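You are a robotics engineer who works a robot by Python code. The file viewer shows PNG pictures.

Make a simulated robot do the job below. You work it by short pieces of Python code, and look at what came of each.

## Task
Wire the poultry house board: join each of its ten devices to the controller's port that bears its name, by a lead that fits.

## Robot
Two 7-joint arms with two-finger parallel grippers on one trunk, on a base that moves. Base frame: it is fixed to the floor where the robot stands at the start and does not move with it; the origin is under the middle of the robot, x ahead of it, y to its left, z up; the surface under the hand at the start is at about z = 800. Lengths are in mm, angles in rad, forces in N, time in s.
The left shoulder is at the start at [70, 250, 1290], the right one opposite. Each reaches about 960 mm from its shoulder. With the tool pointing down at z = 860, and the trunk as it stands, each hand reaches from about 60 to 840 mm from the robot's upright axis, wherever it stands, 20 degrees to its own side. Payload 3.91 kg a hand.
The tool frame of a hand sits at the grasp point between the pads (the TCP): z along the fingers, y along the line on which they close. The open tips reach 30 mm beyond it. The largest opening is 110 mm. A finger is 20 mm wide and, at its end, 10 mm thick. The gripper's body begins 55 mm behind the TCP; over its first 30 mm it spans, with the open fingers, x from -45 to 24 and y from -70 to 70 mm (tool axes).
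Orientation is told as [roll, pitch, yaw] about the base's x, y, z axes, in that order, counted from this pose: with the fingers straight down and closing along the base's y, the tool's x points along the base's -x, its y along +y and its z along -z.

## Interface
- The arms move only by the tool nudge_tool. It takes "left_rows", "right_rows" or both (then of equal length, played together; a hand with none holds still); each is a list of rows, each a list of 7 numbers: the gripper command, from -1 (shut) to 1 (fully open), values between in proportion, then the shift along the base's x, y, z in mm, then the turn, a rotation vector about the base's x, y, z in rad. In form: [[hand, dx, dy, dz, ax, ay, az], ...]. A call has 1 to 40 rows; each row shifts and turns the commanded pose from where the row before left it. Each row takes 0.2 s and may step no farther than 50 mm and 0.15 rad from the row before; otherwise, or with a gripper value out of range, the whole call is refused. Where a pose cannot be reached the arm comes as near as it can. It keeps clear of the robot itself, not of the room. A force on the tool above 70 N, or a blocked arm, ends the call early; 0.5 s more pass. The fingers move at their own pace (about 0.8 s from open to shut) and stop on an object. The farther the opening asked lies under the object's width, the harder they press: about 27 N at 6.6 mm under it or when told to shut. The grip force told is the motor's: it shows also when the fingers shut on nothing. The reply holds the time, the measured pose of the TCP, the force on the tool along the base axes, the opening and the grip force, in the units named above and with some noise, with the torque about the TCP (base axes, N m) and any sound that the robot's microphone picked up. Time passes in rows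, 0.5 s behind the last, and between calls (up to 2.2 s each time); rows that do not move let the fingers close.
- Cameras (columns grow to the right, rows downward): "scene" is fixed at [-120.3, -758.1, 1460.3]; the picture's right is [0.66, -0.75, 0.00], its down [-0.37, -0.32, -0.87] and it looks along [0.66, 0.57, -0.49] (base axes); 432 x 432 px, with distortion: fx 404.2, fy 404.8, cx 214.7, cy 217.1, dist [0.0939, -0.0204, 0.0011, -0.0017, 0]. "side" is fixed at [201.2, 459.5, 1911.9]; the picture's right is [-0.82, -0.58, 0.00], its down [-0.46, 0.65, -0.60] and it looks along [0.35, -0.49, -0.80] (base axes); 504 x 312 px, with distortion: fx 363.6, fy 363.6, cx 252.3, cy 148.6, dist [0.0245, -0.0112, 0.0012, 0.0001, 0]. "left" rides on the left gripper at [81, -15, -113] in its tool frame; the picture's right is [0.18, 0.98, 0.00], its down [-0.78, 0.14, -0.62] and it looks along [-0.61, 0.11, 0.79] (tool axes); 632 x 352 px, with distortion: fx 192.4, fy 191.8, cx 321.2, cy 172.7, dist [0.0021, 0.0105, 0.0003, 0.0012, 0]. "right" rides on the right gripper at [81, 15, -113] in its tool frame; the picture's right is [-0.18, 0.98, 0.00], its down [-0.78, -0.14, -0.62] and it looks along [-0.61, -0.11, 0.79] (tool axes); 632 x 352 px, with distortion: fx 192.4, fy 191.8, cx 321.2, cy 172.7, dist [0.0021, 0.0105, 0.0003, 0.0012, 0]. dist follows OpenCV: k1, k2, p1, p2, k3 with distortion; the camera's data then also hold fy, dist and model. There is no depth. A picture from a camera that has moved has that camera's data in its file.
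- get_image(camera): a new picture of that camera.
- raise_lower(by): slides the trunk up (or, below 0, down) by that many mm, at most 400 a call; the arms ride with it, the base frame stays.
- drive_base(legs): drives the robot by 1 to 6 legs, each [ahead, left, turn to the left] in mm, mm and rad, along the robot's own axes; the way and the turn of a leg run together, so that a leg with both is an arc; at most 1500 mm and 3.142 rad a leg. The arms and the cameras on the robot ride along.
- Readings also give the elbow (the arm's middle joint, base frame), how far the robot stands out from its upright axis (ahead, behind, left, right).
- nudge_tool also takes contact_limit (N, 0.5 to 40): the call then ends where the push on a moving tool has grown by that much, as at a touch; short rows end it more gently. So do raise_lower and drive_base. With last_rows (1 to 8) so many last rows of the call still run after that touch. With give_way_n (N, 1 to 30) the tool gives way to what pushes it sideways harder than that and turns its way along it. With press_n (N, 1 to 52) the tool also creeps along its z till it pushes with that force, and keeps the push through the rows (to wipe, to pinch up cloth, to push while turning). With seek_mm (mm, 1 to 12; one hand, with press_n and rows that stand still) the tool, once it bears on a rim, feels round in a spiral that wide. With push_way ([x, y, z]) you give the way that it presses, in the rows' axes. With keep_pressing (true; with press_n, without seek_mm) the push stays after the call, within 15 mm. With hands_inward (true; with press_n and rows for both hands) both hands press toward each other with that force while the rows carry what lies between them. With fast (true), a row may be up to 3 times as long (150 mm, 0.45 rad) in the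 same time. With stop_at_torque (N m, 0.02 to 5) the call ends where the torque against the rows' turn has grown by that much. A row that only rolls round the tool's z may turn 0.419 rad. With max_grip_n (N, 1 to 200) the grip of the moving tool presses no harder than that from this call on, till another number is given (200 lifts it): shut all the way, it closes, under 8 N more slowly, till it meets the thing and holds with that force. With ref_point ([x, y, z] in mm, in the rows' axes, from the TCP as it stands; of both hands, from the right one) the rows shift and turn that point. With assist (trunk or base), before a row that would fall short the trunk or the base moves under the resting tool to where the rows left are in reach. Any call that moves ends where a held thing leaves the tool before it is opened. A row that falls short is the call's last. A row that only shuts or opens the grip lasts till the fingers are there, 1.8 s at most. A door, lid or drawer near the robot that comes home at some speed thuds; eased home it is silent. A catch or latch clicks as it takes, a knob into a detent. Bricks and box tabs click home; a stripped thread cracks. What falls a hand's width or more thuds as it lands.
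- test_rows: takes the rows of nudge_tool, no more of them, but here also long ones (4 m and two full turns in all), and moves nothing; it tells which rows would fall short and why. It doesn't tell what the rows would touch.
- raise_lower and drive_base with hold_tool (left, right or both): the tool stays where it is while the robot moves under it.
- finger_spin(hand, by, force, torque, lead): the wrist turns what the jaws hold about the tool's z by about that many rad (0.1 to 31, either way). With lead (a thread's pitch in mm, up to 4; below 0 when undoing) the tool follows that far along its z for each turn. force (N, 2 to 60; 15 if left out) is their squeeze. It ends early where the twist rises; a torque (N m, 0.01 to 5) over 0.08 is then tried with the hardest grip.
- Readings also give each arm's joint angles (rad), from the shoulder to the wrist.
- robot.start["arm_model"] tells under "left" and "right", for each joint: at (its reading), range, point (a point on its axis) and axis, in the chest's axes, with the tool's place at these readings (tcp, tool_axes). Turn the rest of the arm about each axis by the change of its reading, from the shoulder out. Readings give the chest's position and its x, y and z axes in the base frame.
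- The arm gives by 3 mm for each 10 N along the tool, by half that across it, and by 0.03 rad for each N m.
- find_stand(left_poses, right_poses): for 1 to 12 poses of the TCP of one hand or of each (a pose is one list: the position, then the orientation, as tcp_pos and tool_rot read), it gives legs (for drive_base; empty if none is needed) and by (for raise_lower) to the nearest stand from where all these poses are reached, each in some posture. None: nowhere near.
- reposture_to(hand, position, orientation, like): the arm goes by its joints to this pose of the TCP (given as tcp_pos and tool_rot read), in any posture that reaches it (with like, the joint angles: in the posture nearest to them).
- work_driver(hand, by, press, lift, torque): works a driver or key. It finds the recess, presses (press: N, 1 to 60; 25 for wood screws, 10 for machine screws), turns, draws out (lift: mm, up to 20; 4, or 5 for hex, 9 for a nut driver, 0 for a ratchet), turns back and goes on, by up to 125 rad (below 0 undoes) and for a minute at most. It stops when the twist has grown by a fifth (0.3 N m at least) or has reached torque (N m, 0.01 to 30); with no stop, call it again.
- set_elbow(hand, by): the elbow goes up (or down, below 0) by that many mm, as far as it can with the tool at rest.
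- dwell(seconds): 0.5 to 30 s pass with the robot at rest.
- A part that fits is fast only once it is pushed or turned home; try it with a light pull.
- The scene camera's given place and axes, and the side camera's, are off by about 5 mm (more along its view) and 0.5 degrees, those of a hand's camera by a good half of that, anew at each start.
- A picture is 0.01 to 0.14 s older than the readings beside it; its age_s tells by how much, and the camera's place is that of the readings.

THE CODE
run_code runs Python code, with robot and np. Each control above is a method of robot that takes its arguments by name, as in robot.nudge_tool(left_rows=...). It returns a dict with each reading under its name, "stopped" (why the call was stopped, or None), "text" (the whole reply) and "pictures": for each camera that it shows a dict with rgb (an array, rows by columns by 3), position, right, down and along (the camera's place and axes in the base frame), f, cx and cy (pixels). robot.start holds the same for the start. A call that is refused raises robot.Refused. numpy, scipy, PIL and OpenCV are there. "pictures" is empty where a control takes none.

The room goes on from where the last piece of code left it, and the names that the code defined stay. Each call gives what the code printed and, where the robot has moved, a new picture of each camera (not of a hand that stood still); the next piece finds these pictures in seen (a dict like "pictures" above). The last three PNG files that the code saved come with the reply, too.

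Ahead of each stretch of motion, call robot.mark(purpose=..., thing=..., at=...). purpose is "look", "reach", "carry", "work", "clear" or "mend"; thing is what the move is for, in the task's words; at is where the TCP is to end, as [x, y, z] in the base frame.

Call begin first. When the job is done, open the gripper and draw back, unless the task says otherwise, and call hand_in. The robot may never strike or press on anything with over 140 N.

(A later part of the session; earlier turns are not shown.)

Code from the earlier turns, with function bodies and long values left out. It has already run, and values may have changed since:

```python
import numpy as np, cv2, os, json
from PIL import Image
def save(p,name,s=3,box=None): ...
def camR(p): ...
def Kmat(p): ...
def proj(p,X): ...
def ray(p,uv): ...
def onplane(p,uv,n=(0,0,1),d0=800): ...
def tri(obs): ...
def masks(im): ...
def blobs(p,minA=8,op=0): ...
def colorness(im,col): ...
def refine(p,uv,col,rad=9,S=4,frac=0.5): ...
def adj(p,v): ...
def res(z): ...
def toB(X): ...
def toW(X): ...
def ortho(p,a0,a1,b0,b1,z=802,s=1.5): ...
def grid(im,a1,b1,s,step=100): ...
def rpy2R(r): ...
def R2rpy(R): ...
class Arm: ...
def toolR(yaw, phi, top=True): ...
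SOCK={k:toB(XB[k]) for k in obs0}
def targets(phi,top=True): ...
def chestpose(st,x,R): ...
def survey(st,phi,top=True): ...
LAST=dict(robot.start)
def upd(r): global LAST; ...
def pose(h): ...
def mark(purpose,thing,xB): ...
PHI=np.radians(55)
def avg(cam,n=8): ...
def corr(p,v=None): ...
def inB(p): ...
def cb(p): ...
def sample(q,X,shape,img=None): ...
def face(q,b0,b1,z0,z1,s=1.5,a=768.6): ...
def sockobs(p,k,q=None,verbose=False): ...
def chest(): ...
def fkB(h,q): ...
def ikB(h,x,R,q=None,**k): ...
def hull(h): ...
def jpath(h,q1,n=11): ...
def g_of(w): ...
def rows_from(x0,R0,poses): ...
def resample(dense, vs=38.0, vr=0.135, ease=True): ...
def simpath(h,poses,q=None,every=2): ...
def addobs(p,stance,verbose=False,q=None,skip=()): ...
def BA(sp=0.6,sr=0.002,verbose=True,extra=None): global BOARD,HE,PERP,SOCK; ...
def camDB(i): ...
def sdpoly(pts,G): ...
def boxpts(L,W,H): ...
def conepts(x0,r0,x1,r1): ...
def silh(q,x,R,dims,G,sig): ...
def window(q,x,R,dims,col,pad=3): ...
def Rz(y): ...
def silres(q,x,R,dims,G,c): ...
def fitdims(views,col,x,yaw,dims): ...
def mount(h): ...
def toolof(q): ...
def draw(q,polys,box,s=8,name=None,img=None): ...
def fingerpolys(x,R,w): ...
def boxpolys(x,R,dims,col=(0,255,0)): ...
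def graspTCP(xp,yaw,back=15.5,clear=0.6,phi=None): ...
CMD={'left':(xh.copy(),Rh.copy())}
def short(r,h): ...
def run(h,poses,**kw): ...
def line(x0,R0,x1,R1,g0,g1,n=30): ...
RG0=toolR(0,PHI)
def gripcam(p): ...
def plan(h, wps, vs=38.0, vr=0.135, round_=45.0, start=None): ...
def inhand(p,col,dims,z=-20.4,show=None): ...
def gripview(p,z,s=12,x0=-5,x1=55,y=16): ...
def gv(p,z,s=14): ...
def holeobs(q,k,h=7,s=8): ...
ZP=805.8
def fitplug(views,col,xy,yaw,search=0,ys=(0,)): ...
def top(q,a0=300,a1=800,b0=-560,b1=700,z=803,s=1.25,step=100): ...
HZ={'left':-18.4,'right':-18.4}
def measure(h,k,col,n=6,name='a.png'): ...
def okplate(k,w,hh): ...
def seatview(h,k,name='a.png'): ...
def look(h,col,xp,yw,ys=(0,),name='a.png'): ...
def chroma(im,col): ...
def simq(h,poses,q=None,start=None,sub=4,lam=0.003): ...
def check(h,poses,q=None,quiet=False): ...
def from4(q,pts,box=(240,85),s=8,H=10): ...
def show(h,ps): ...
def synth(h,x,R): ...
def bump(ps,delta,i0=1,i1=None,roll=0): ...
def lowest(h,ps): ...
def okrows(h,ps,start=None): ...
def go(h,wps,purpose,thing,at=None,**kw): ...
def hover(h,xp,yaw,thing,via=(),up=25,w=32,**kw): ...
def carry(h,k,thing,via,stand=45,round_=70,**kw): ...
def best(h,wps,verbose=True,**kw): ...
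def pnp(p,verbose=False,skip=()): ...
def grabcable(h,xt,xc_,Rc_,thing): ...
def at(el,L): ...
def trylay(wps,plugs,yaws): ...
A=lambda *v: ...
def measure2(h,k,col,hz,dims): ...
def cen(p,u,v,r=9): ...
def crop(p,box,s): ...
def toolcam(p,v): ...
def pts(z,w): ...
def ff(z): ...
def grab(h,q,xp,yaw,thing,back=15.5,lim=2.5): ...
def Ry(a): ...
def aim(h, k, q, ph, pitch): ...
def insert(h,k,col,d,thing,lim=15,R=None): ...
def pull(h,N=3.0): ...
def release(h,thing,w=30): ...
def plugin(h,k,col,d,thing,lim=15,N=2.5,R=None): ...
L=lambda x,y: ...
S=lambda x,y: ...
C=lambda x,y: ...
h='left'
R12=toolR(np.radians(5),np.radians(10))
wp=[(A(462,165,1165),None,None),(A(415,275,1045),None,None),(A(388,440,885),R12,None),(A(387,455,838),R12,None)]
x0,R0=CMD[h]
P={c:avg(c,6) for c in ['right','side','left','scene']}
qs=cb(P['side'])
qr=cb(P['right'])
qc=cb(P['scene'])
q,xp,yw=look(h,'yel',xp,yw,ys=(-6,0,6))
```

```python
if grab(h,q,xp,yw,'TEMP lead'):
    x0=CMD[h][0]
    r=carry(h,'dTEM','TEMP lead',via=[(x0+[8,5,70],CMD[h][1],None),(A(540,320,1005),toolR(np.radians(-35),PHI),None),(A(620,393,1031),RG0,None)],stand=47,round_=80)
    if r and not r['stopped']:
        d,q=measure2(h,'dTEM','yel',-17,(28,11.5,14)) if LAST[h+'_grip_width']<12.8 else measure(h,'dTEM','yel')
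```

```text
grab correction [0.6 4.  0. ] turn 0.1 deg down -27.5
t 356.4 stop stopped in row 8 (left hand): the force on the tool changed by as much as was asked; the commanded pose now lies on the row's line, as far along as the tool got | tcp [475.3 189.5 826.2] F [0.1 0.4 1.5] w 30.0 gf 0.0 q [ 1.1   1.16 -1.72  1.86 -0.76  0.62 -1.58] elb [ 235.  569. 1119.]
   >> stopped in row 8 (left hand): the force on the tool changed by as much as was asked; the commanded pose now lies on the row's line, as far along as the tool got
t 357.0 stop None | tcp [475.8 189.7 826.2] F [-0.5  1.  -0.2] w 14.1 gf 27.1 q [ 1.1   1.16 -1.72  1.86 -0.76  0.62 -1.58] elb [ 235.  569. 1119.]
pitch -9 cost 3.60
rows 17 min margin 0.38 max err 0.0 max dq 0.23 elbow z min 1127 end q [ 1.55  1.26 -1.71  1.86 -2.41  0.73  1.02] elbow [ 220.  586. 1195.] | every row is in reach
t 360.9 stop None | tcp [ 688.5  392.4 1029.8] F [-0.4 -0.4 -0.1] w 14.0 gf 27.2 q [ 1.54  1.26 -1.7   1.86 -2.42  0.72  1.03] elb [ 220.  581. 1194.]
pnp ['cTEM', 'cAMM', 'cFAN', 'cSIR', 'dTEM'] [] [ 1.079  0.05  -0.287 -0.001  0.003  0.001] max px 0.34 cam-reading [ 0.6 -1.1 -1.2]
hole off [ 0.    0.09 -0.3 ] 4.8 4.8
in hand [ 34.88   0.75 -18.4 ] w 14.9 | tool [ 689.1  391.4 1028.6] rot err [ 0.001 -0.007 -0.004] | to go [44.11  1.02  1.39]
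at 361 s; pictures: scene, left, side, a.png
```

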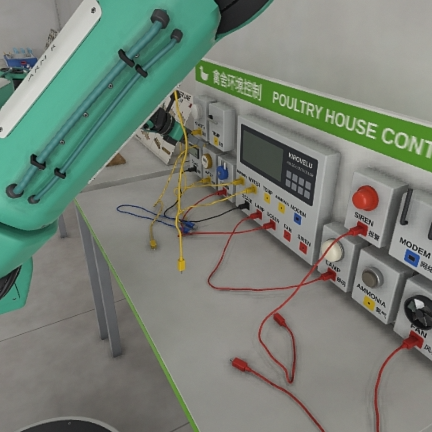

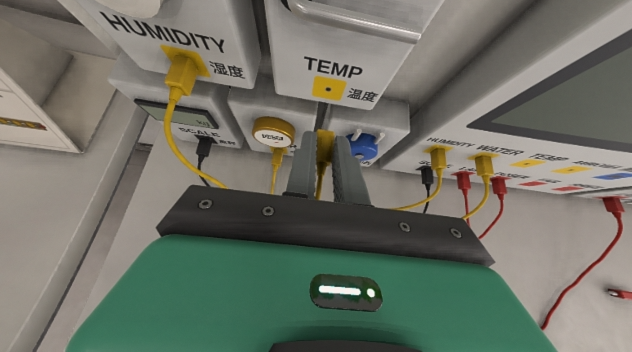

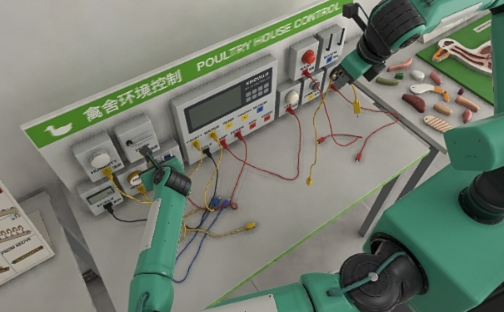

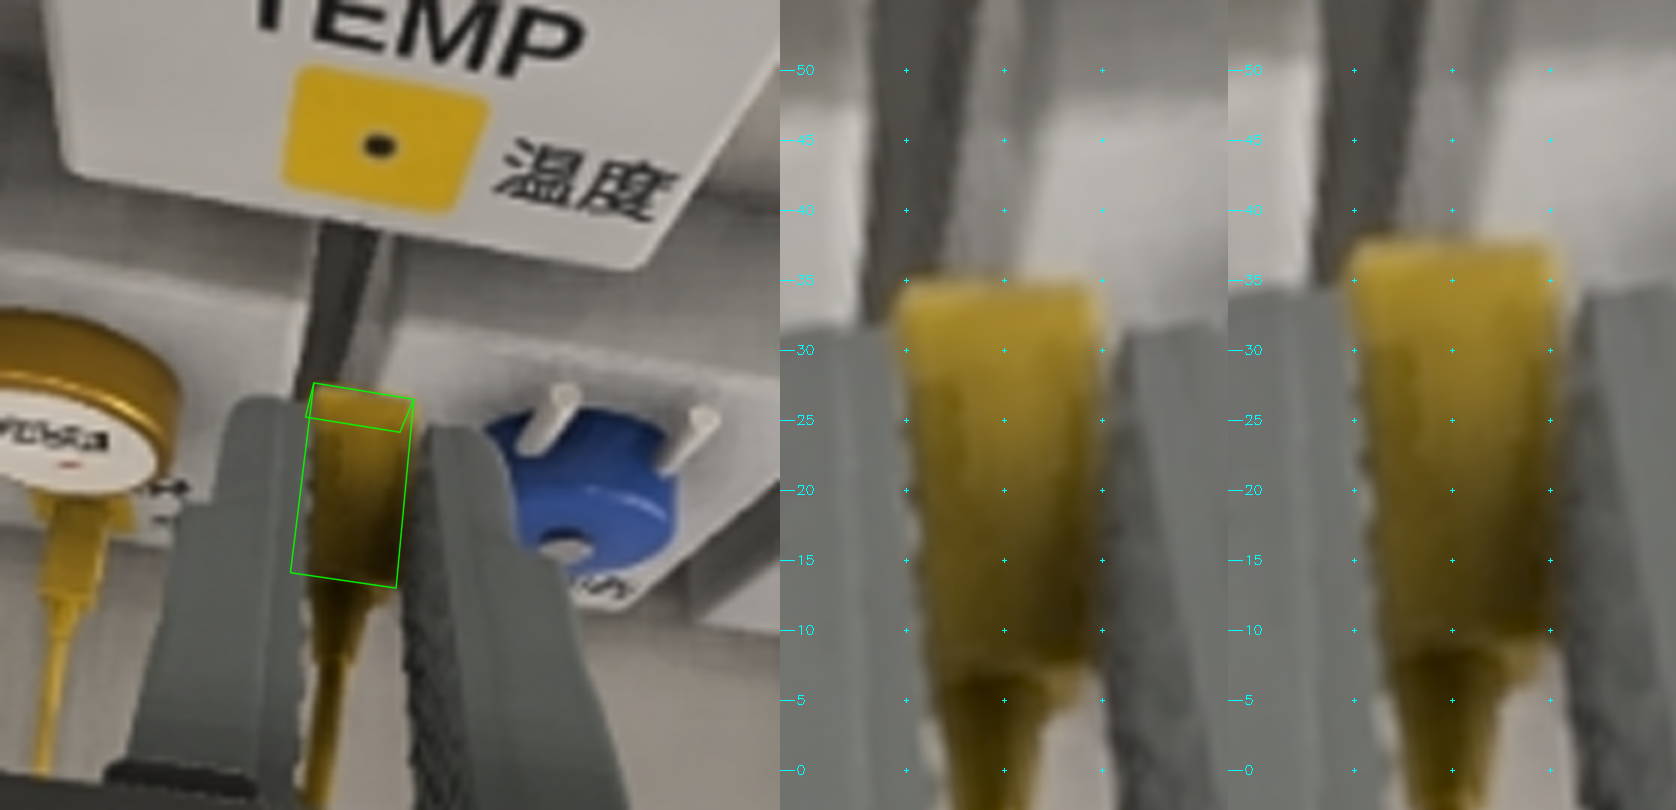

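```python
ok,q=plugin(h,'dTEM','yel',d,'TEMP lead'); print(ok)
P={c:avg(c,6) for c in ['right','side','scene']}
qs=cb(P['side']); qr=cb(P['right']); qc=cb(P['scene'])
Image.fromarray(np.hstack([top(qs,380,660,120,420,s=2.5,step=25,z=806),top(qr,380,660,120,420,s=2.5,step=25,z=806)])).save('b.png')
```

```text
t 364.2 stop stopped in row 11 (left hand): the force on the tool changed by as much as was asked; the commanded pose now lies on the row's line, as far along as the tool got | tcp [ 732.8  393.2 1032. ] F [-4.4  0.9 -0.6] w 14.0 gf 26.7 q [ 1.57  1.16 -1.72  1.71 -2.33  0.69  0.96] elb [ 256.  567. 1201.]
   >> heard: snap
   >> stopped in row 11 (left hand): the force on the tool changed by as much as was asked; the commanded pose now lies on the row's line, as far along as the tool got
went 44.3 of 44.1 snap
pnp ['cTEM', 'cAMM', 'cFAN'] [] [ 0.869  0.717  1.145  0.001  0.004 -0.002] max px 0.30 cam-reading [ 0.7 -1.1 -1.6]
tool [ 733.5  392.1 1030.4] rel socket [ 34.7   0.9 -18.4]
t 365.3 stop None | tcp [ 731.1  392.6 1030.8] F [3.2 3.  2.2] w 14.0 gf 26.7 q [ 1.56  1.16 -1.72  1.72 -2.38  0.69  0.99] elb [ 253.  570. 1198.]
   >> left_mean force: [2.93, 1.59, 1.97]
   >> right_mean force: [0.0, 0.03, -0.31]
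pull 3.2 N, moved -1.8 of -3.3
True
at 365 s; pictures: scene, left, side, a.png, b.png
```

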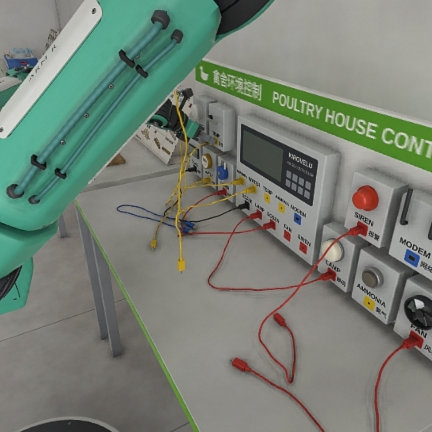

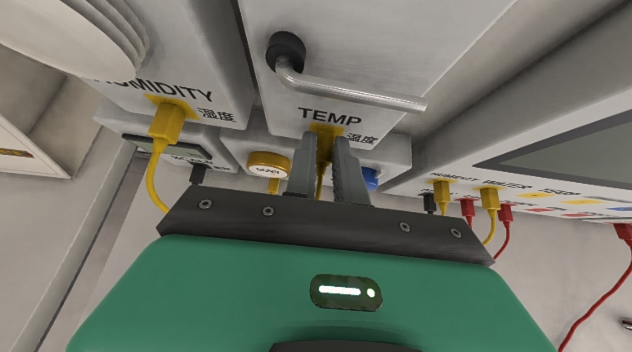

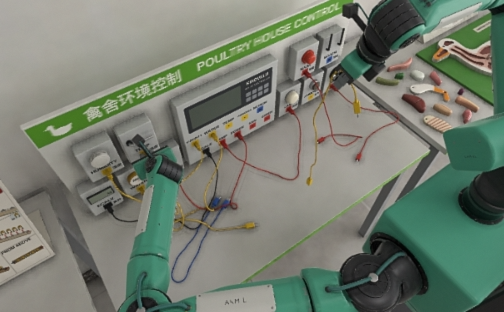

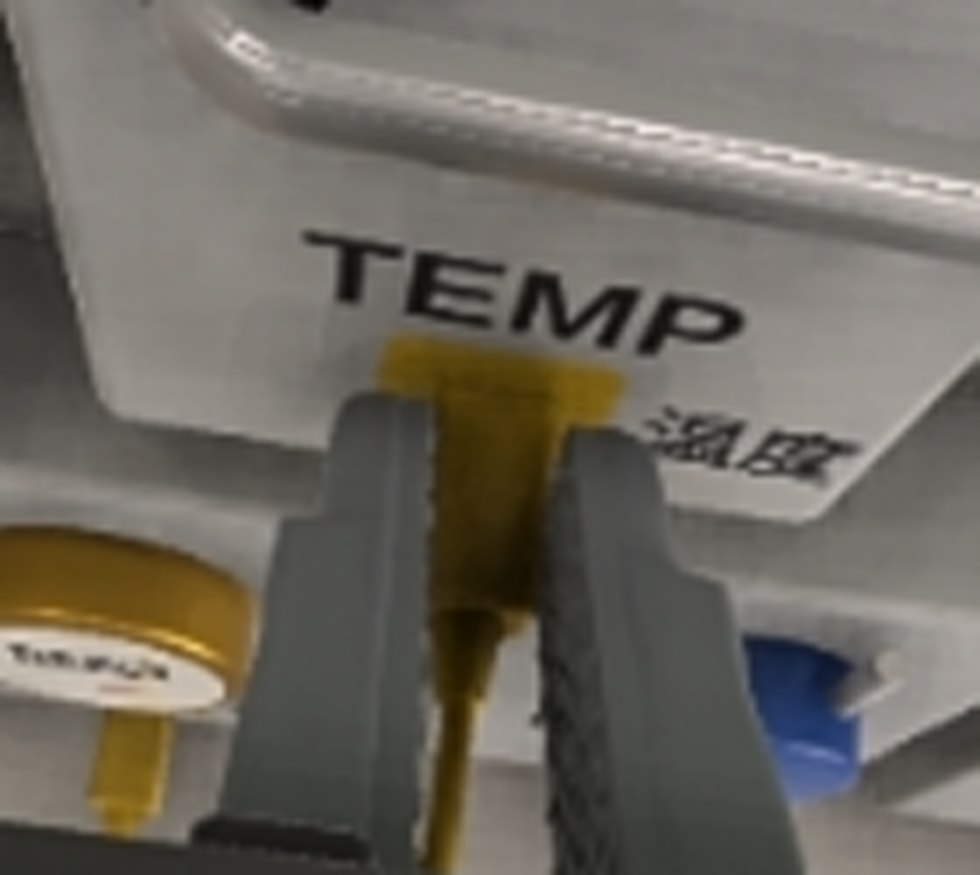

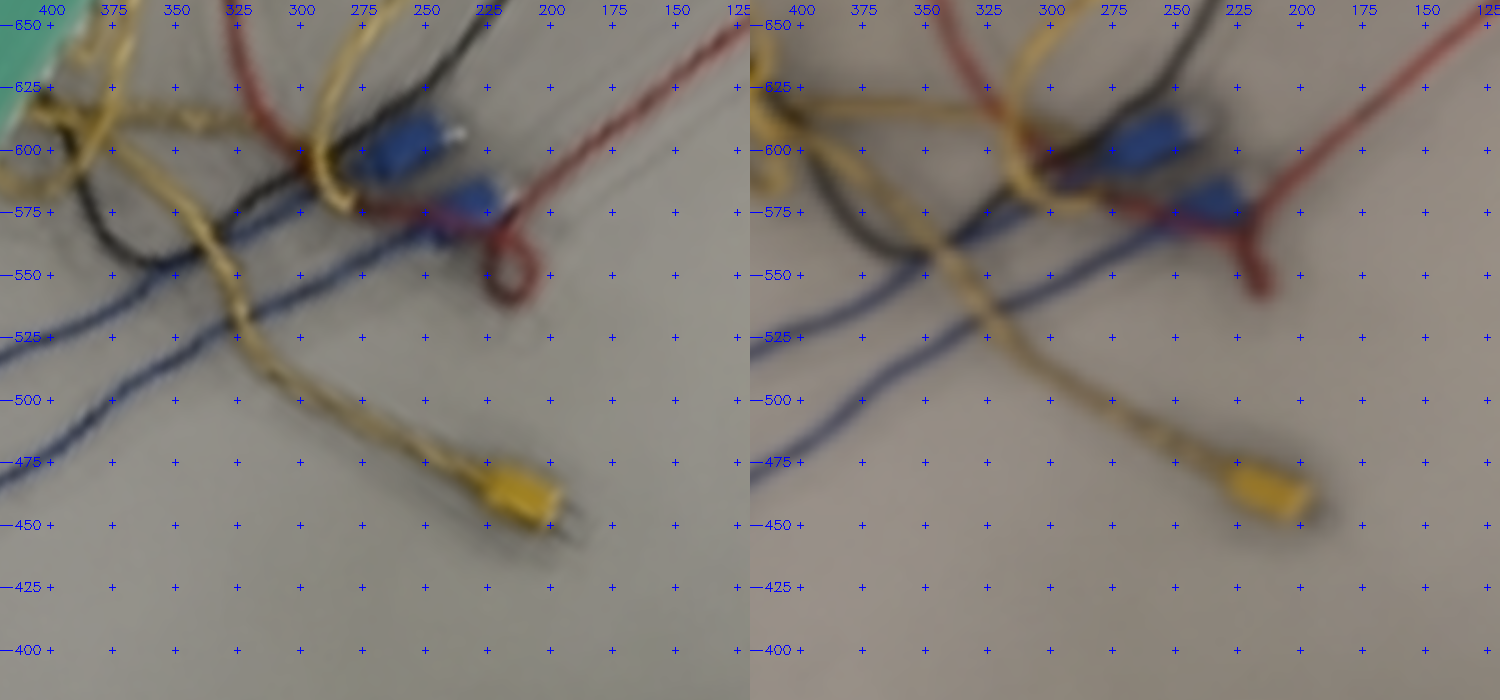

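```python
p=avg(h,8); save(p,'a.png',12,(295,105,365,175)); save(q['raw'],'b.png',12,(295,105,365,175))
xp,yw,c=fitplug([qs,qr],'yel',(457,197),np.radians(-110),ys=(-8,0,8)); print(xp,np.degrees(yw),c)
```

```text
[457.11  200.693 805.8  ] -115.01471318496583 0.13970583344579135
at 365 s; pictures: a.png, b.png
```

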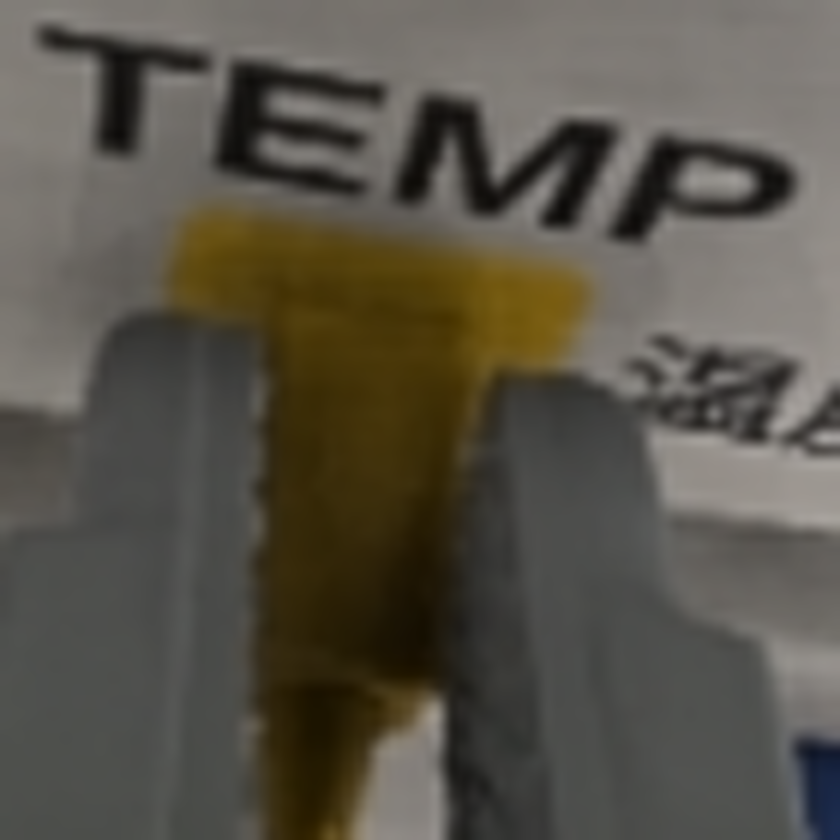

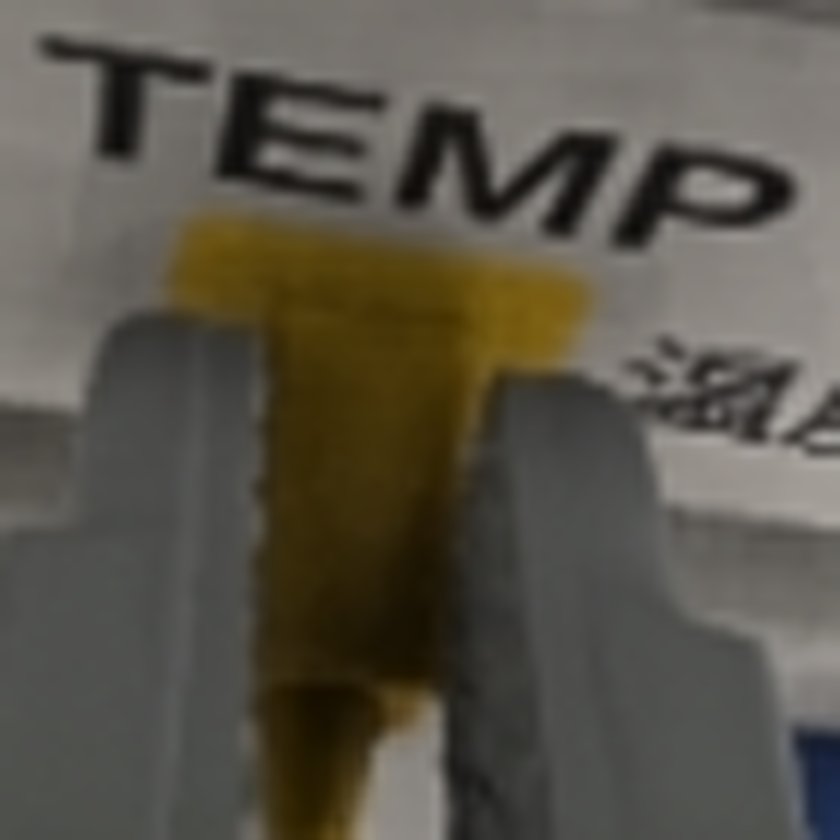

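```python
xp=A(457,199.5,ZP); yw=np.radians(-114); xg,Rg=graspTCP(xp,yw)
release(h,'TEMP lead'); x0=CMD[h][0]
wps=[(x0+[-58,0,42],RG0,None),(A(560,290,1035),toolR(np.radians(-55),PHI),None),(xg+[0,0,95],toolR(yw+.2,PHI),None),(xg+[0,0,25],Rg,g_of(32))]
r=go(h,wps,'reach','TEMP lead',xg,round_=60)
q,xp,yw=look(h,'yel',xp,yw,ys=(-6,0,6))
```

```text
t 366.2 stop None | tcp [ 730.5  392.8 1030.5] F [ 0.5 -0.4 -0.5] w 30.1 gf 0.1 q [ 1.57  1.16 -1.72  1.71 -2.34  0.68  0.96] elb [ 250.  569. 1200.]
pitch -9 cost 3.86
rows 19 min margin 0.52 max err 0.0 max dq 0.21 elbow z min 1131 end q [ 1.23  1.1  -1.76  1.69 -0.72  1.12 -1.84] elbow [ 264.  561. 1131.] | every row is in reach
t 370.6 stop None | tcp [471.7 229.3 852.4] F [0.6 0.  0.7] w 31.7 gf 0.0 q [ 1.22  1.1  -1.75  1.68 -0.73  1.13 -1.85] elb [ 261.  553. 1132.]
pnp [] [] [-0.719 -0.461  0.18  -0.     0.     0.   ]  cam-reading [ 0.5 -0.3 -1.1]
plug [457.5 200.2 805.8] yaw -115.8 fit 0.145 tool [472.2 229.  851.3]
at 371 s; pictures: scene, left, side, a.png
```

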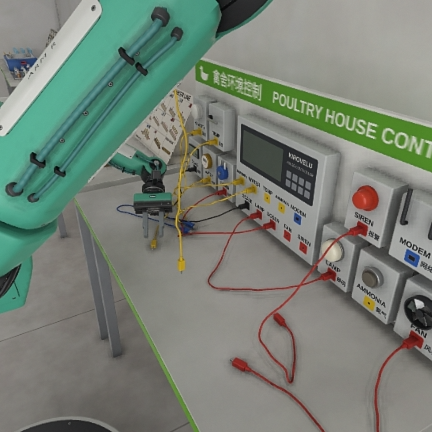

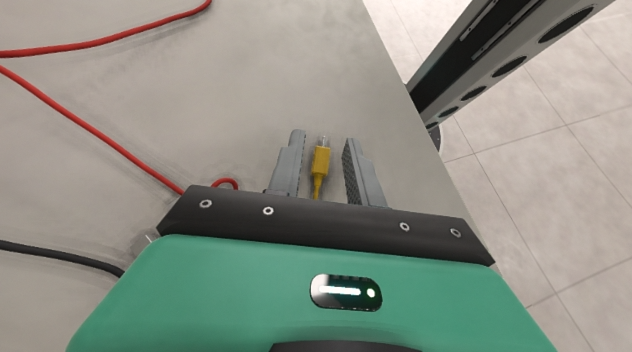

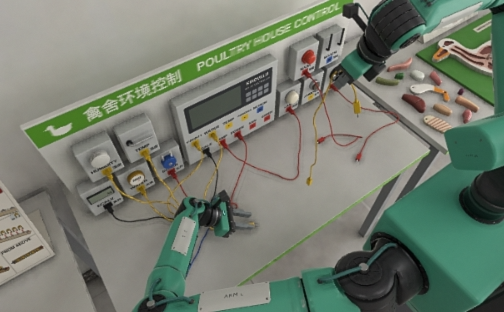

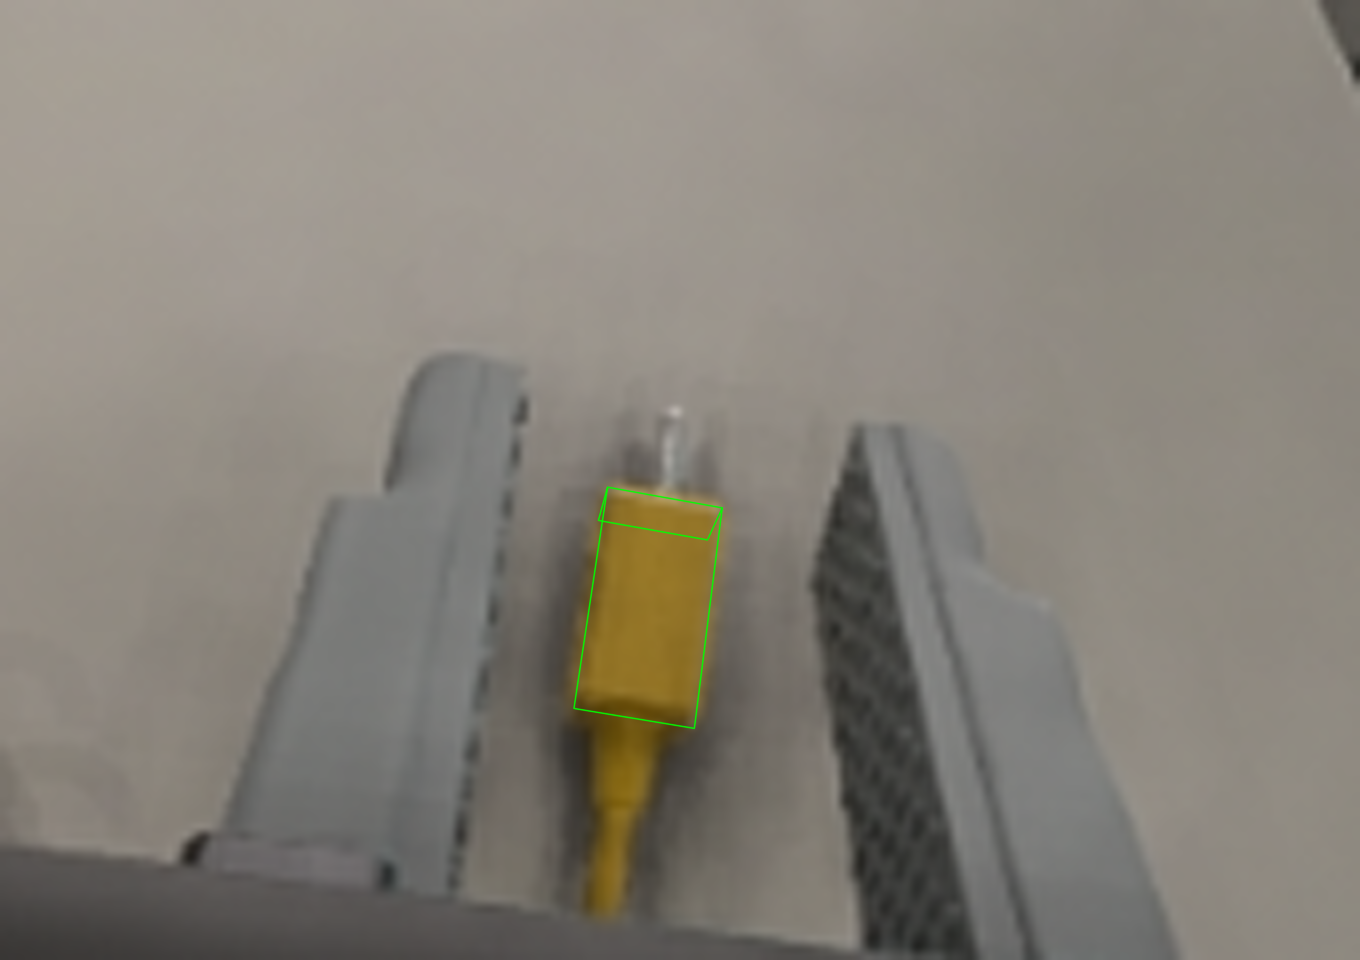

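```python
print(h,xp,yw,pose('left'),pose('right'))
```

```text
left [457.514 200.186 805.8  ] -2.020270600718265 (array([471.699, 229.295, 852.4  ]), array([[-0.234, -0.911, -0.338],
       [-0.52 ,  0.412, -0.749],
       [ 0.821,  0.001, -0.57 ]])) (array([ 424.946,  -30.525, 1345.5  ]), array([[ 0.911,  0.177,  0.373],
       [ 0.164, -0.984,  0.068],
       [ 0.379, -0.001, -0.925]]))
at 371 s; pictures: none, as the robot has not moved
```

```python
ok=grab(h,q,xp,yw,'TEMP lead'); print(ok,LAST['left_grip_width'],np.round(LAST['left_joint angles'],2))
```

```text
grab correction [0.2 2.1 0. ] turn 1.8 deg down -26.7
t 372.8 stop stopped in row 7 (left hand): the force on the tool changed by as much as was asked; the commanded pose now lies on the row's line, as far along as the tool got | tcp [470.8 233.  826.2] F [0.1 0.6 0.9] w 31.7 gf 0.7 q [ 1.17  1.07 -1.75  1.63 -0.74  1.14 -1.91] elb [ 268.  549. 1121.]
   >> stopped in row 7 (left hand): the force on the tool changed by as much as was asked; the commanded pose now lies on the row's line, as far along as the tool got
t 373.6 stop None | tcp [469.5 233.  825.9] F [-0.6  0.2  0.8] w 13.9 gf 27.4 q [ 1.18  1.07 -1.75  1.63 -0.74  1.14 -1.9 ] elb [ 268.  549. 1121.]
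True 13.9 [ 1.18  1.07 -1.75  1.63 -0.74  1.14 -1.9 ]
at 374 s; pictures: scene, left, side
```

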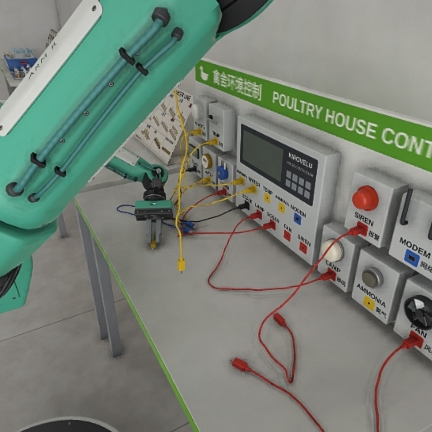

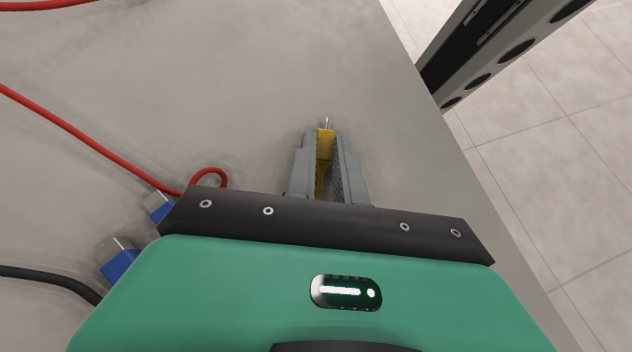

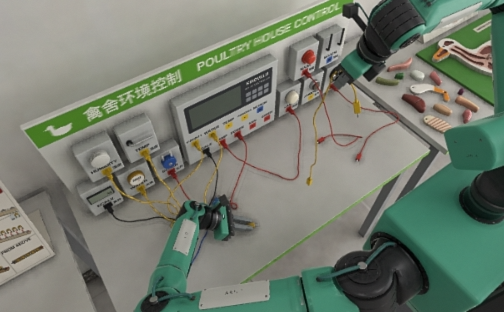

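```python
h='left'; x0=CMD[h][0]; k='cTEM'
via=[(x0+[0,0,70],CMD[h][1],None),(A(520,170,960),toolR(np.radians(-50),PHI),None),(A(620,95,955),RG0,None)]
xs_=SOCK[k]-[34.3+47,0,HZ[h]]
ps=best(h,via+[(xs_,RG0,None)],round_=80); check(h,ps); show(h,ps)
```

```text
pitch 16.5 cost 3.70
rows 20 min margin 0.28 max err 0.0 max dq 0.22 elbow z min 1082 end q [ 1.22  0.64 -1.51  1.87  0.31 -1.26 -1.72] elbow [ 393.  432. 1092.] | every row is in reach
[471. 233. 847.] [ 1.21  1.09 -1.74  1.67 -0.74  1.15 -1.87] 0.04 0.0 [ 266.  557. 1129.]
[473. 230. 884.] [ 1.26  1.12 -1.73  1.72 -0.73  1.18 -1.8 ] 0.07 0.0 [ 261.  563. 1143.]
[478. 224. 900.] [ 1.26  1.15 -1.7   1.75 -0.67  1.12 -1.76] 0.07 0.0 [ 250.  569. 1145.]
[482. 219. 909.] [ 1.23  1.19 -1.69  1.79 -0.6   1.01 -1.73] 0.11 0.0 [ 236.  575. 1146.]
[487. 213. 917.] [ 1.21  1.22 -1.67  1.84 -0.54  0.89 -1.71] 0.12 0.0 [ 223.  581. 1147.]
[493. 205. 924.] [ 1.18  1.25 -1.65  1.89 -0.48  0.75 -1.7 ] 0.14 0.0 [ 212.  585. 1147.]
[498. 198. 932.] [ 1.15  1.28 -1.63  1.95 -0.43  0.59 -1.69] 0.15 0.0 [ 202.  589. 1147.]
[504. 191. 938.] [ 1.11  1.29 -1.61  2.01 -0.38  0.43 -1.7 ] 0.16 0.0 [ 195.  591. 1146.]
[511. 184. 944.] [ 1.08  1.3  -1.59  2.07 -0.33  0.25 -1.7 ] 0.18 0.0 [ 191.  591. 1143.]
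[518. 176. 948.] [ 1.04  1.29 -1.56  2.13 -0.3   0.07 -1.7 ] 0.19 0.0 [ 192.  590. 1138.]
[526. 168. 952.] [ 1.05  1.26 -1.57  2.18 -0.28 -0.13 -1.68] 0.2 0.0 [ 200.  587. 1134.]
[539. 157. 956.] [ 1.09  1.21 -1.61  2.22 -0.22 -0.35 -1.69] 0.22 0.0 [ 221.  578. 1129.]
[553. 145. 958.] [ 1.11  1.13 -1.62  2.23 -0.16 -0.57 -1.69] 0.22 0.0 [ 247.  565. 1119.]
[568. 134. 958.] [ 1.12  1.05 -1.61  2.23 -0.1  -0.78 -1.69] 0.21 0.0 [ 275.  547. 1109.]
[583. 122. 957.] [ 1.14  0.95 -1.6   2.21 -0.03 -0.98 -1.67] 0.2 0.0 [ 305.  524. 1098.]
[599. 111. 956.] [ 1.15  0.85 -1.58  2.17  0.04 -1.16 -1.66] 0.18 0.0 [ 334.  497. 1089.]
[615. 102. 955.] [ 1.16  0.75 -1.56  2.11  0.11 -1.32 -1.63] 0.16 0.0 [ 360.  469. 1082.]
[644.  93. 954.] [ 1.19  0.68 -1.53  2.01  0.21 -1.34 -1.65] 0.1 0.0 [ 378.  448. 1084.]
[674.  91. 954.] [ 1.22  0.65 -1.52  1.91  0.3  -1.29 -1.7 ] 0.1 0.0 [ 389.  437. 1091.]
[687.  90. 953.] [ 1.22  0.64 -1.51  1.87  0.31 -1.26 -1.72] 0.04 0.0 [ 393.  432. 1092.]
at 374 s; pictures: scene, side
```

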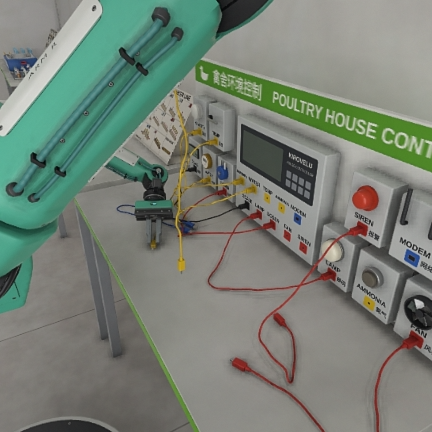

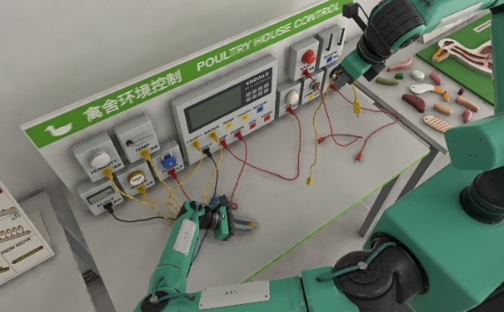

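```python
mark('carry','TEMP lead',ps[-1][0]); r=run(h,ps)
d,q=measure(h,k,'yel')
```

```text
t 378.1 stop None | tcp [687.7  88.  952.6] F [-0.4 -0.  -0.2] w 13.9 gf 26.9 q [ 1.21  0.64 -1.49  1.86  0.3  -1.26 -1.73] elb [ 389.  429. 1086.]
pnp ['cTEM', 'cAMM', 'cMOD', 'cFAN', 'cSIR', 'dAMM'] [] [ 2.185 -0.794  0.253  0.     0.002 -0.   ] max px 0.15 cam-reading [ 0.8 -0.4 -1.6]
hole off [ 0.    0.05 -0.42] 4.8 4.7
in hand [ 35.79  -0.17 -18.4 ] w 14.9 | tool [688.5  87.7 951. ] rot err [ 0.004 -0.002  0.001] | to go [43.94  1.97  2.11]
at 378 s; pictures: scene, left, side, a.png
```

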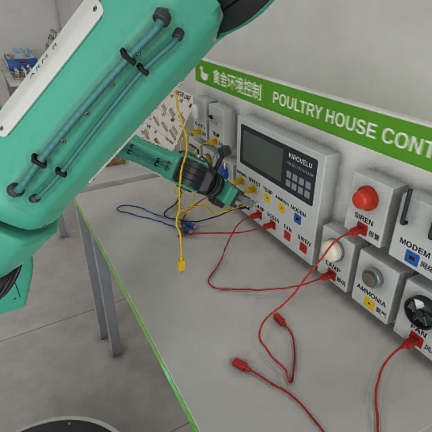

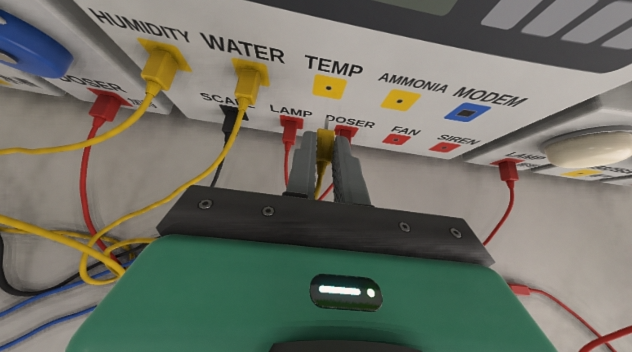

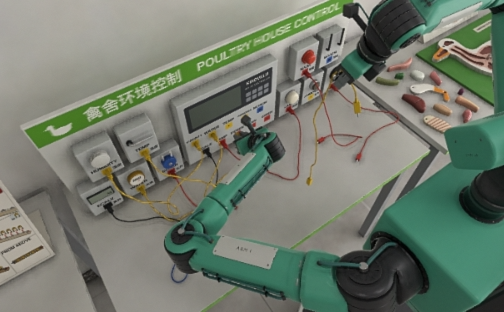

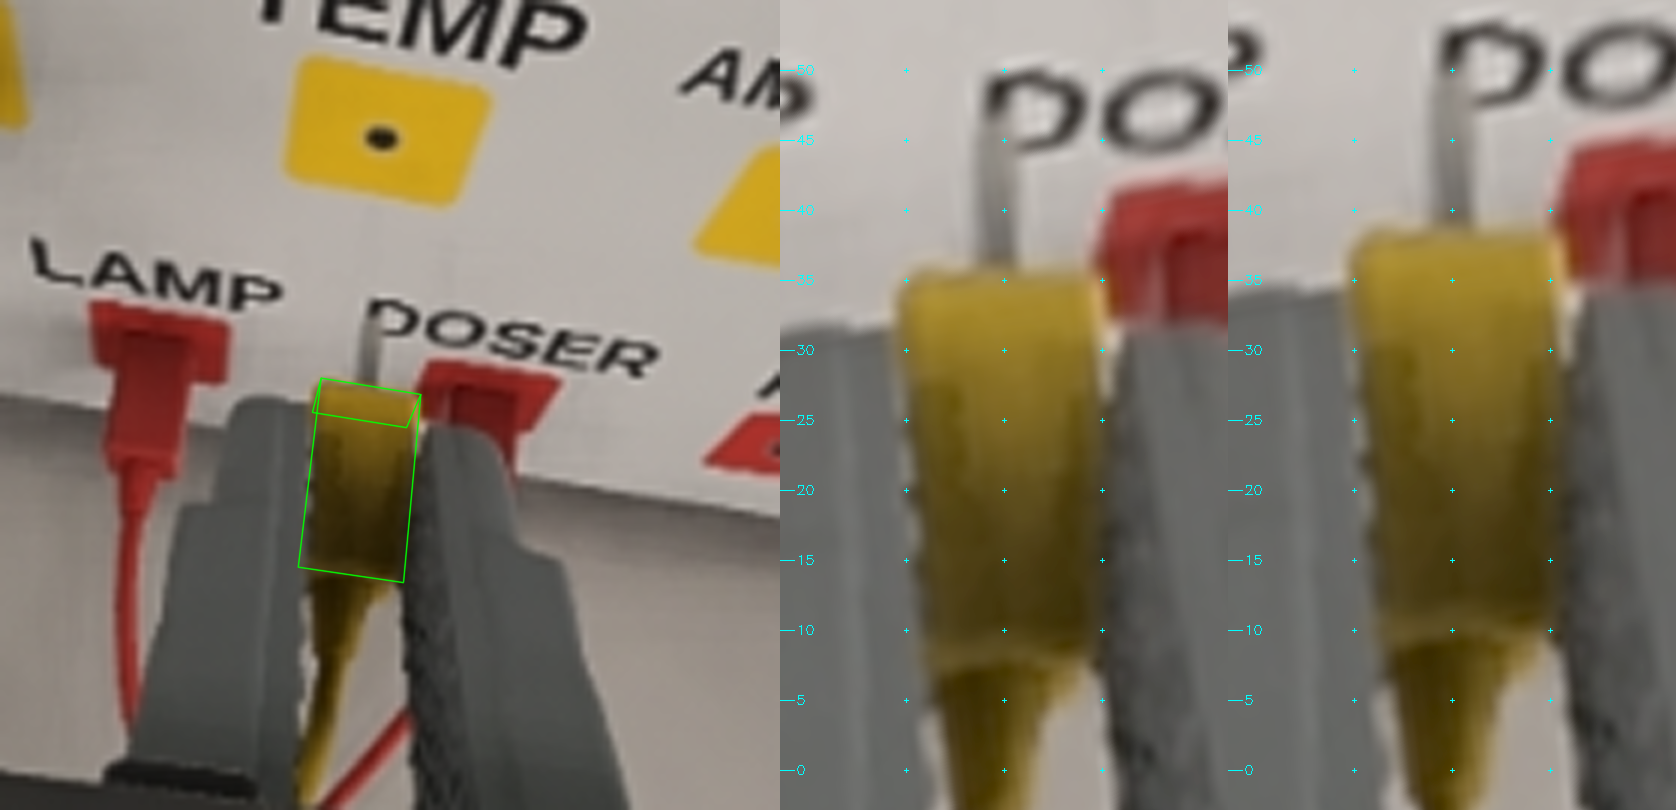

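```python
ok,q=plugin(h,k,'yel',d,'TEMP lead'); print(ok)
```

```text
t 381.3 stop stopped in row 11 (left hand): the force on the tool changed by as much as was asked; the commanded pose now lies on the row's line, as far along as the tool got | tcp [731.6  89.8 955.9] F [-2.7 -0.4 -1.3] w 13.9 gf 27.4 q [ 1.23  0.6  -1.48  1.72  0.36 -1.18 -1.79] elb [ 398.  415. 1091.]
   >> heard: snap
   >> stopped in row 11 (left hand): the force on the tool changed by as much as was asked; the commanded pose now lies on the row's line, as far along as the tool got
went 43.9 of 43.9 snap
pnp ['cAMM', 'cMOD', 'cFAN', 'cSIR'] [] [ 2.01   0.846  1.669  0.002  0.001 -0.001] max px 0.12 cam-reading [ 0.9 -0.  -2.6]
tool [732.5  89.7 953.3] rel socket [ 35.7  -0.1 -18.4]
t 382.4 stop None | tcp [731.4  89.8 955.4] F [ 3.1 -1.  -0.3] w 13.9 gf 27.3 q [ 1.23  0.6  -1.48  1.73  0.34 -1.18 -1.78] elb [ 399.  416. 1093.]
   >> left_mean force: [1.5, -1.69, -0.48]
   >> right_mean force: [0.09, -0.3, 0.12]
pull 3.1 N, moved -0.2 of -2.5
True
at 382 s; pictures: scene, left, side, a.png
```

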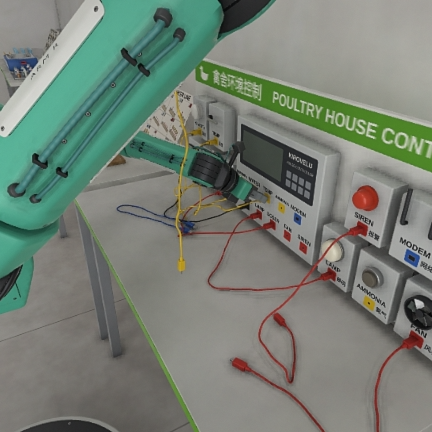

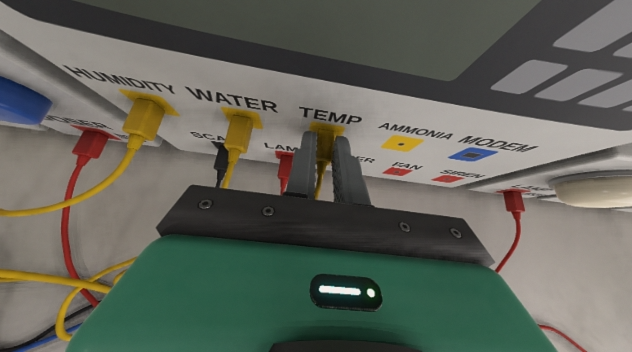

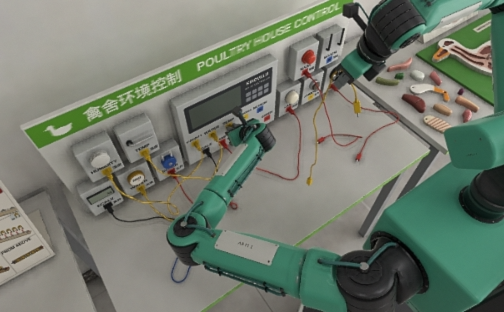

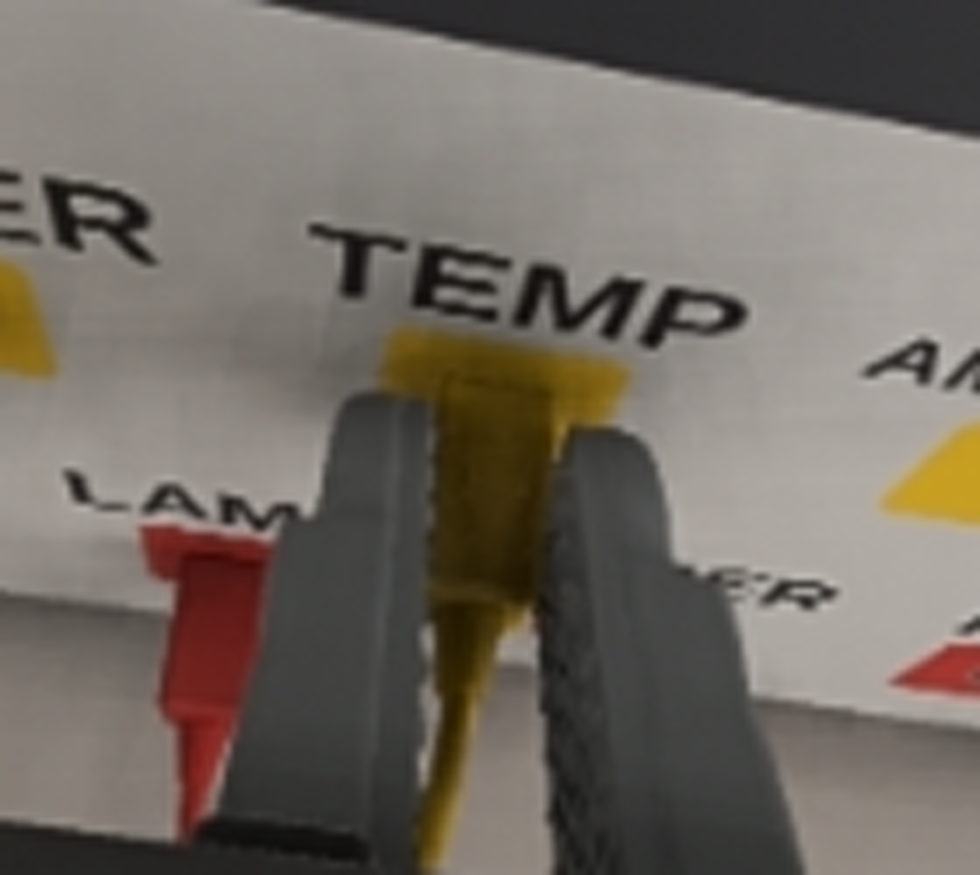

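```python
ps_=avg('scene',8); pd_=avg('side',8)
save(ps_,'a.png',8,(100,150,280,280)); save(pd_,'b.png',8,(100,150,280,300))
```

```text
at 382 s; pictures: a.png, b.png
```

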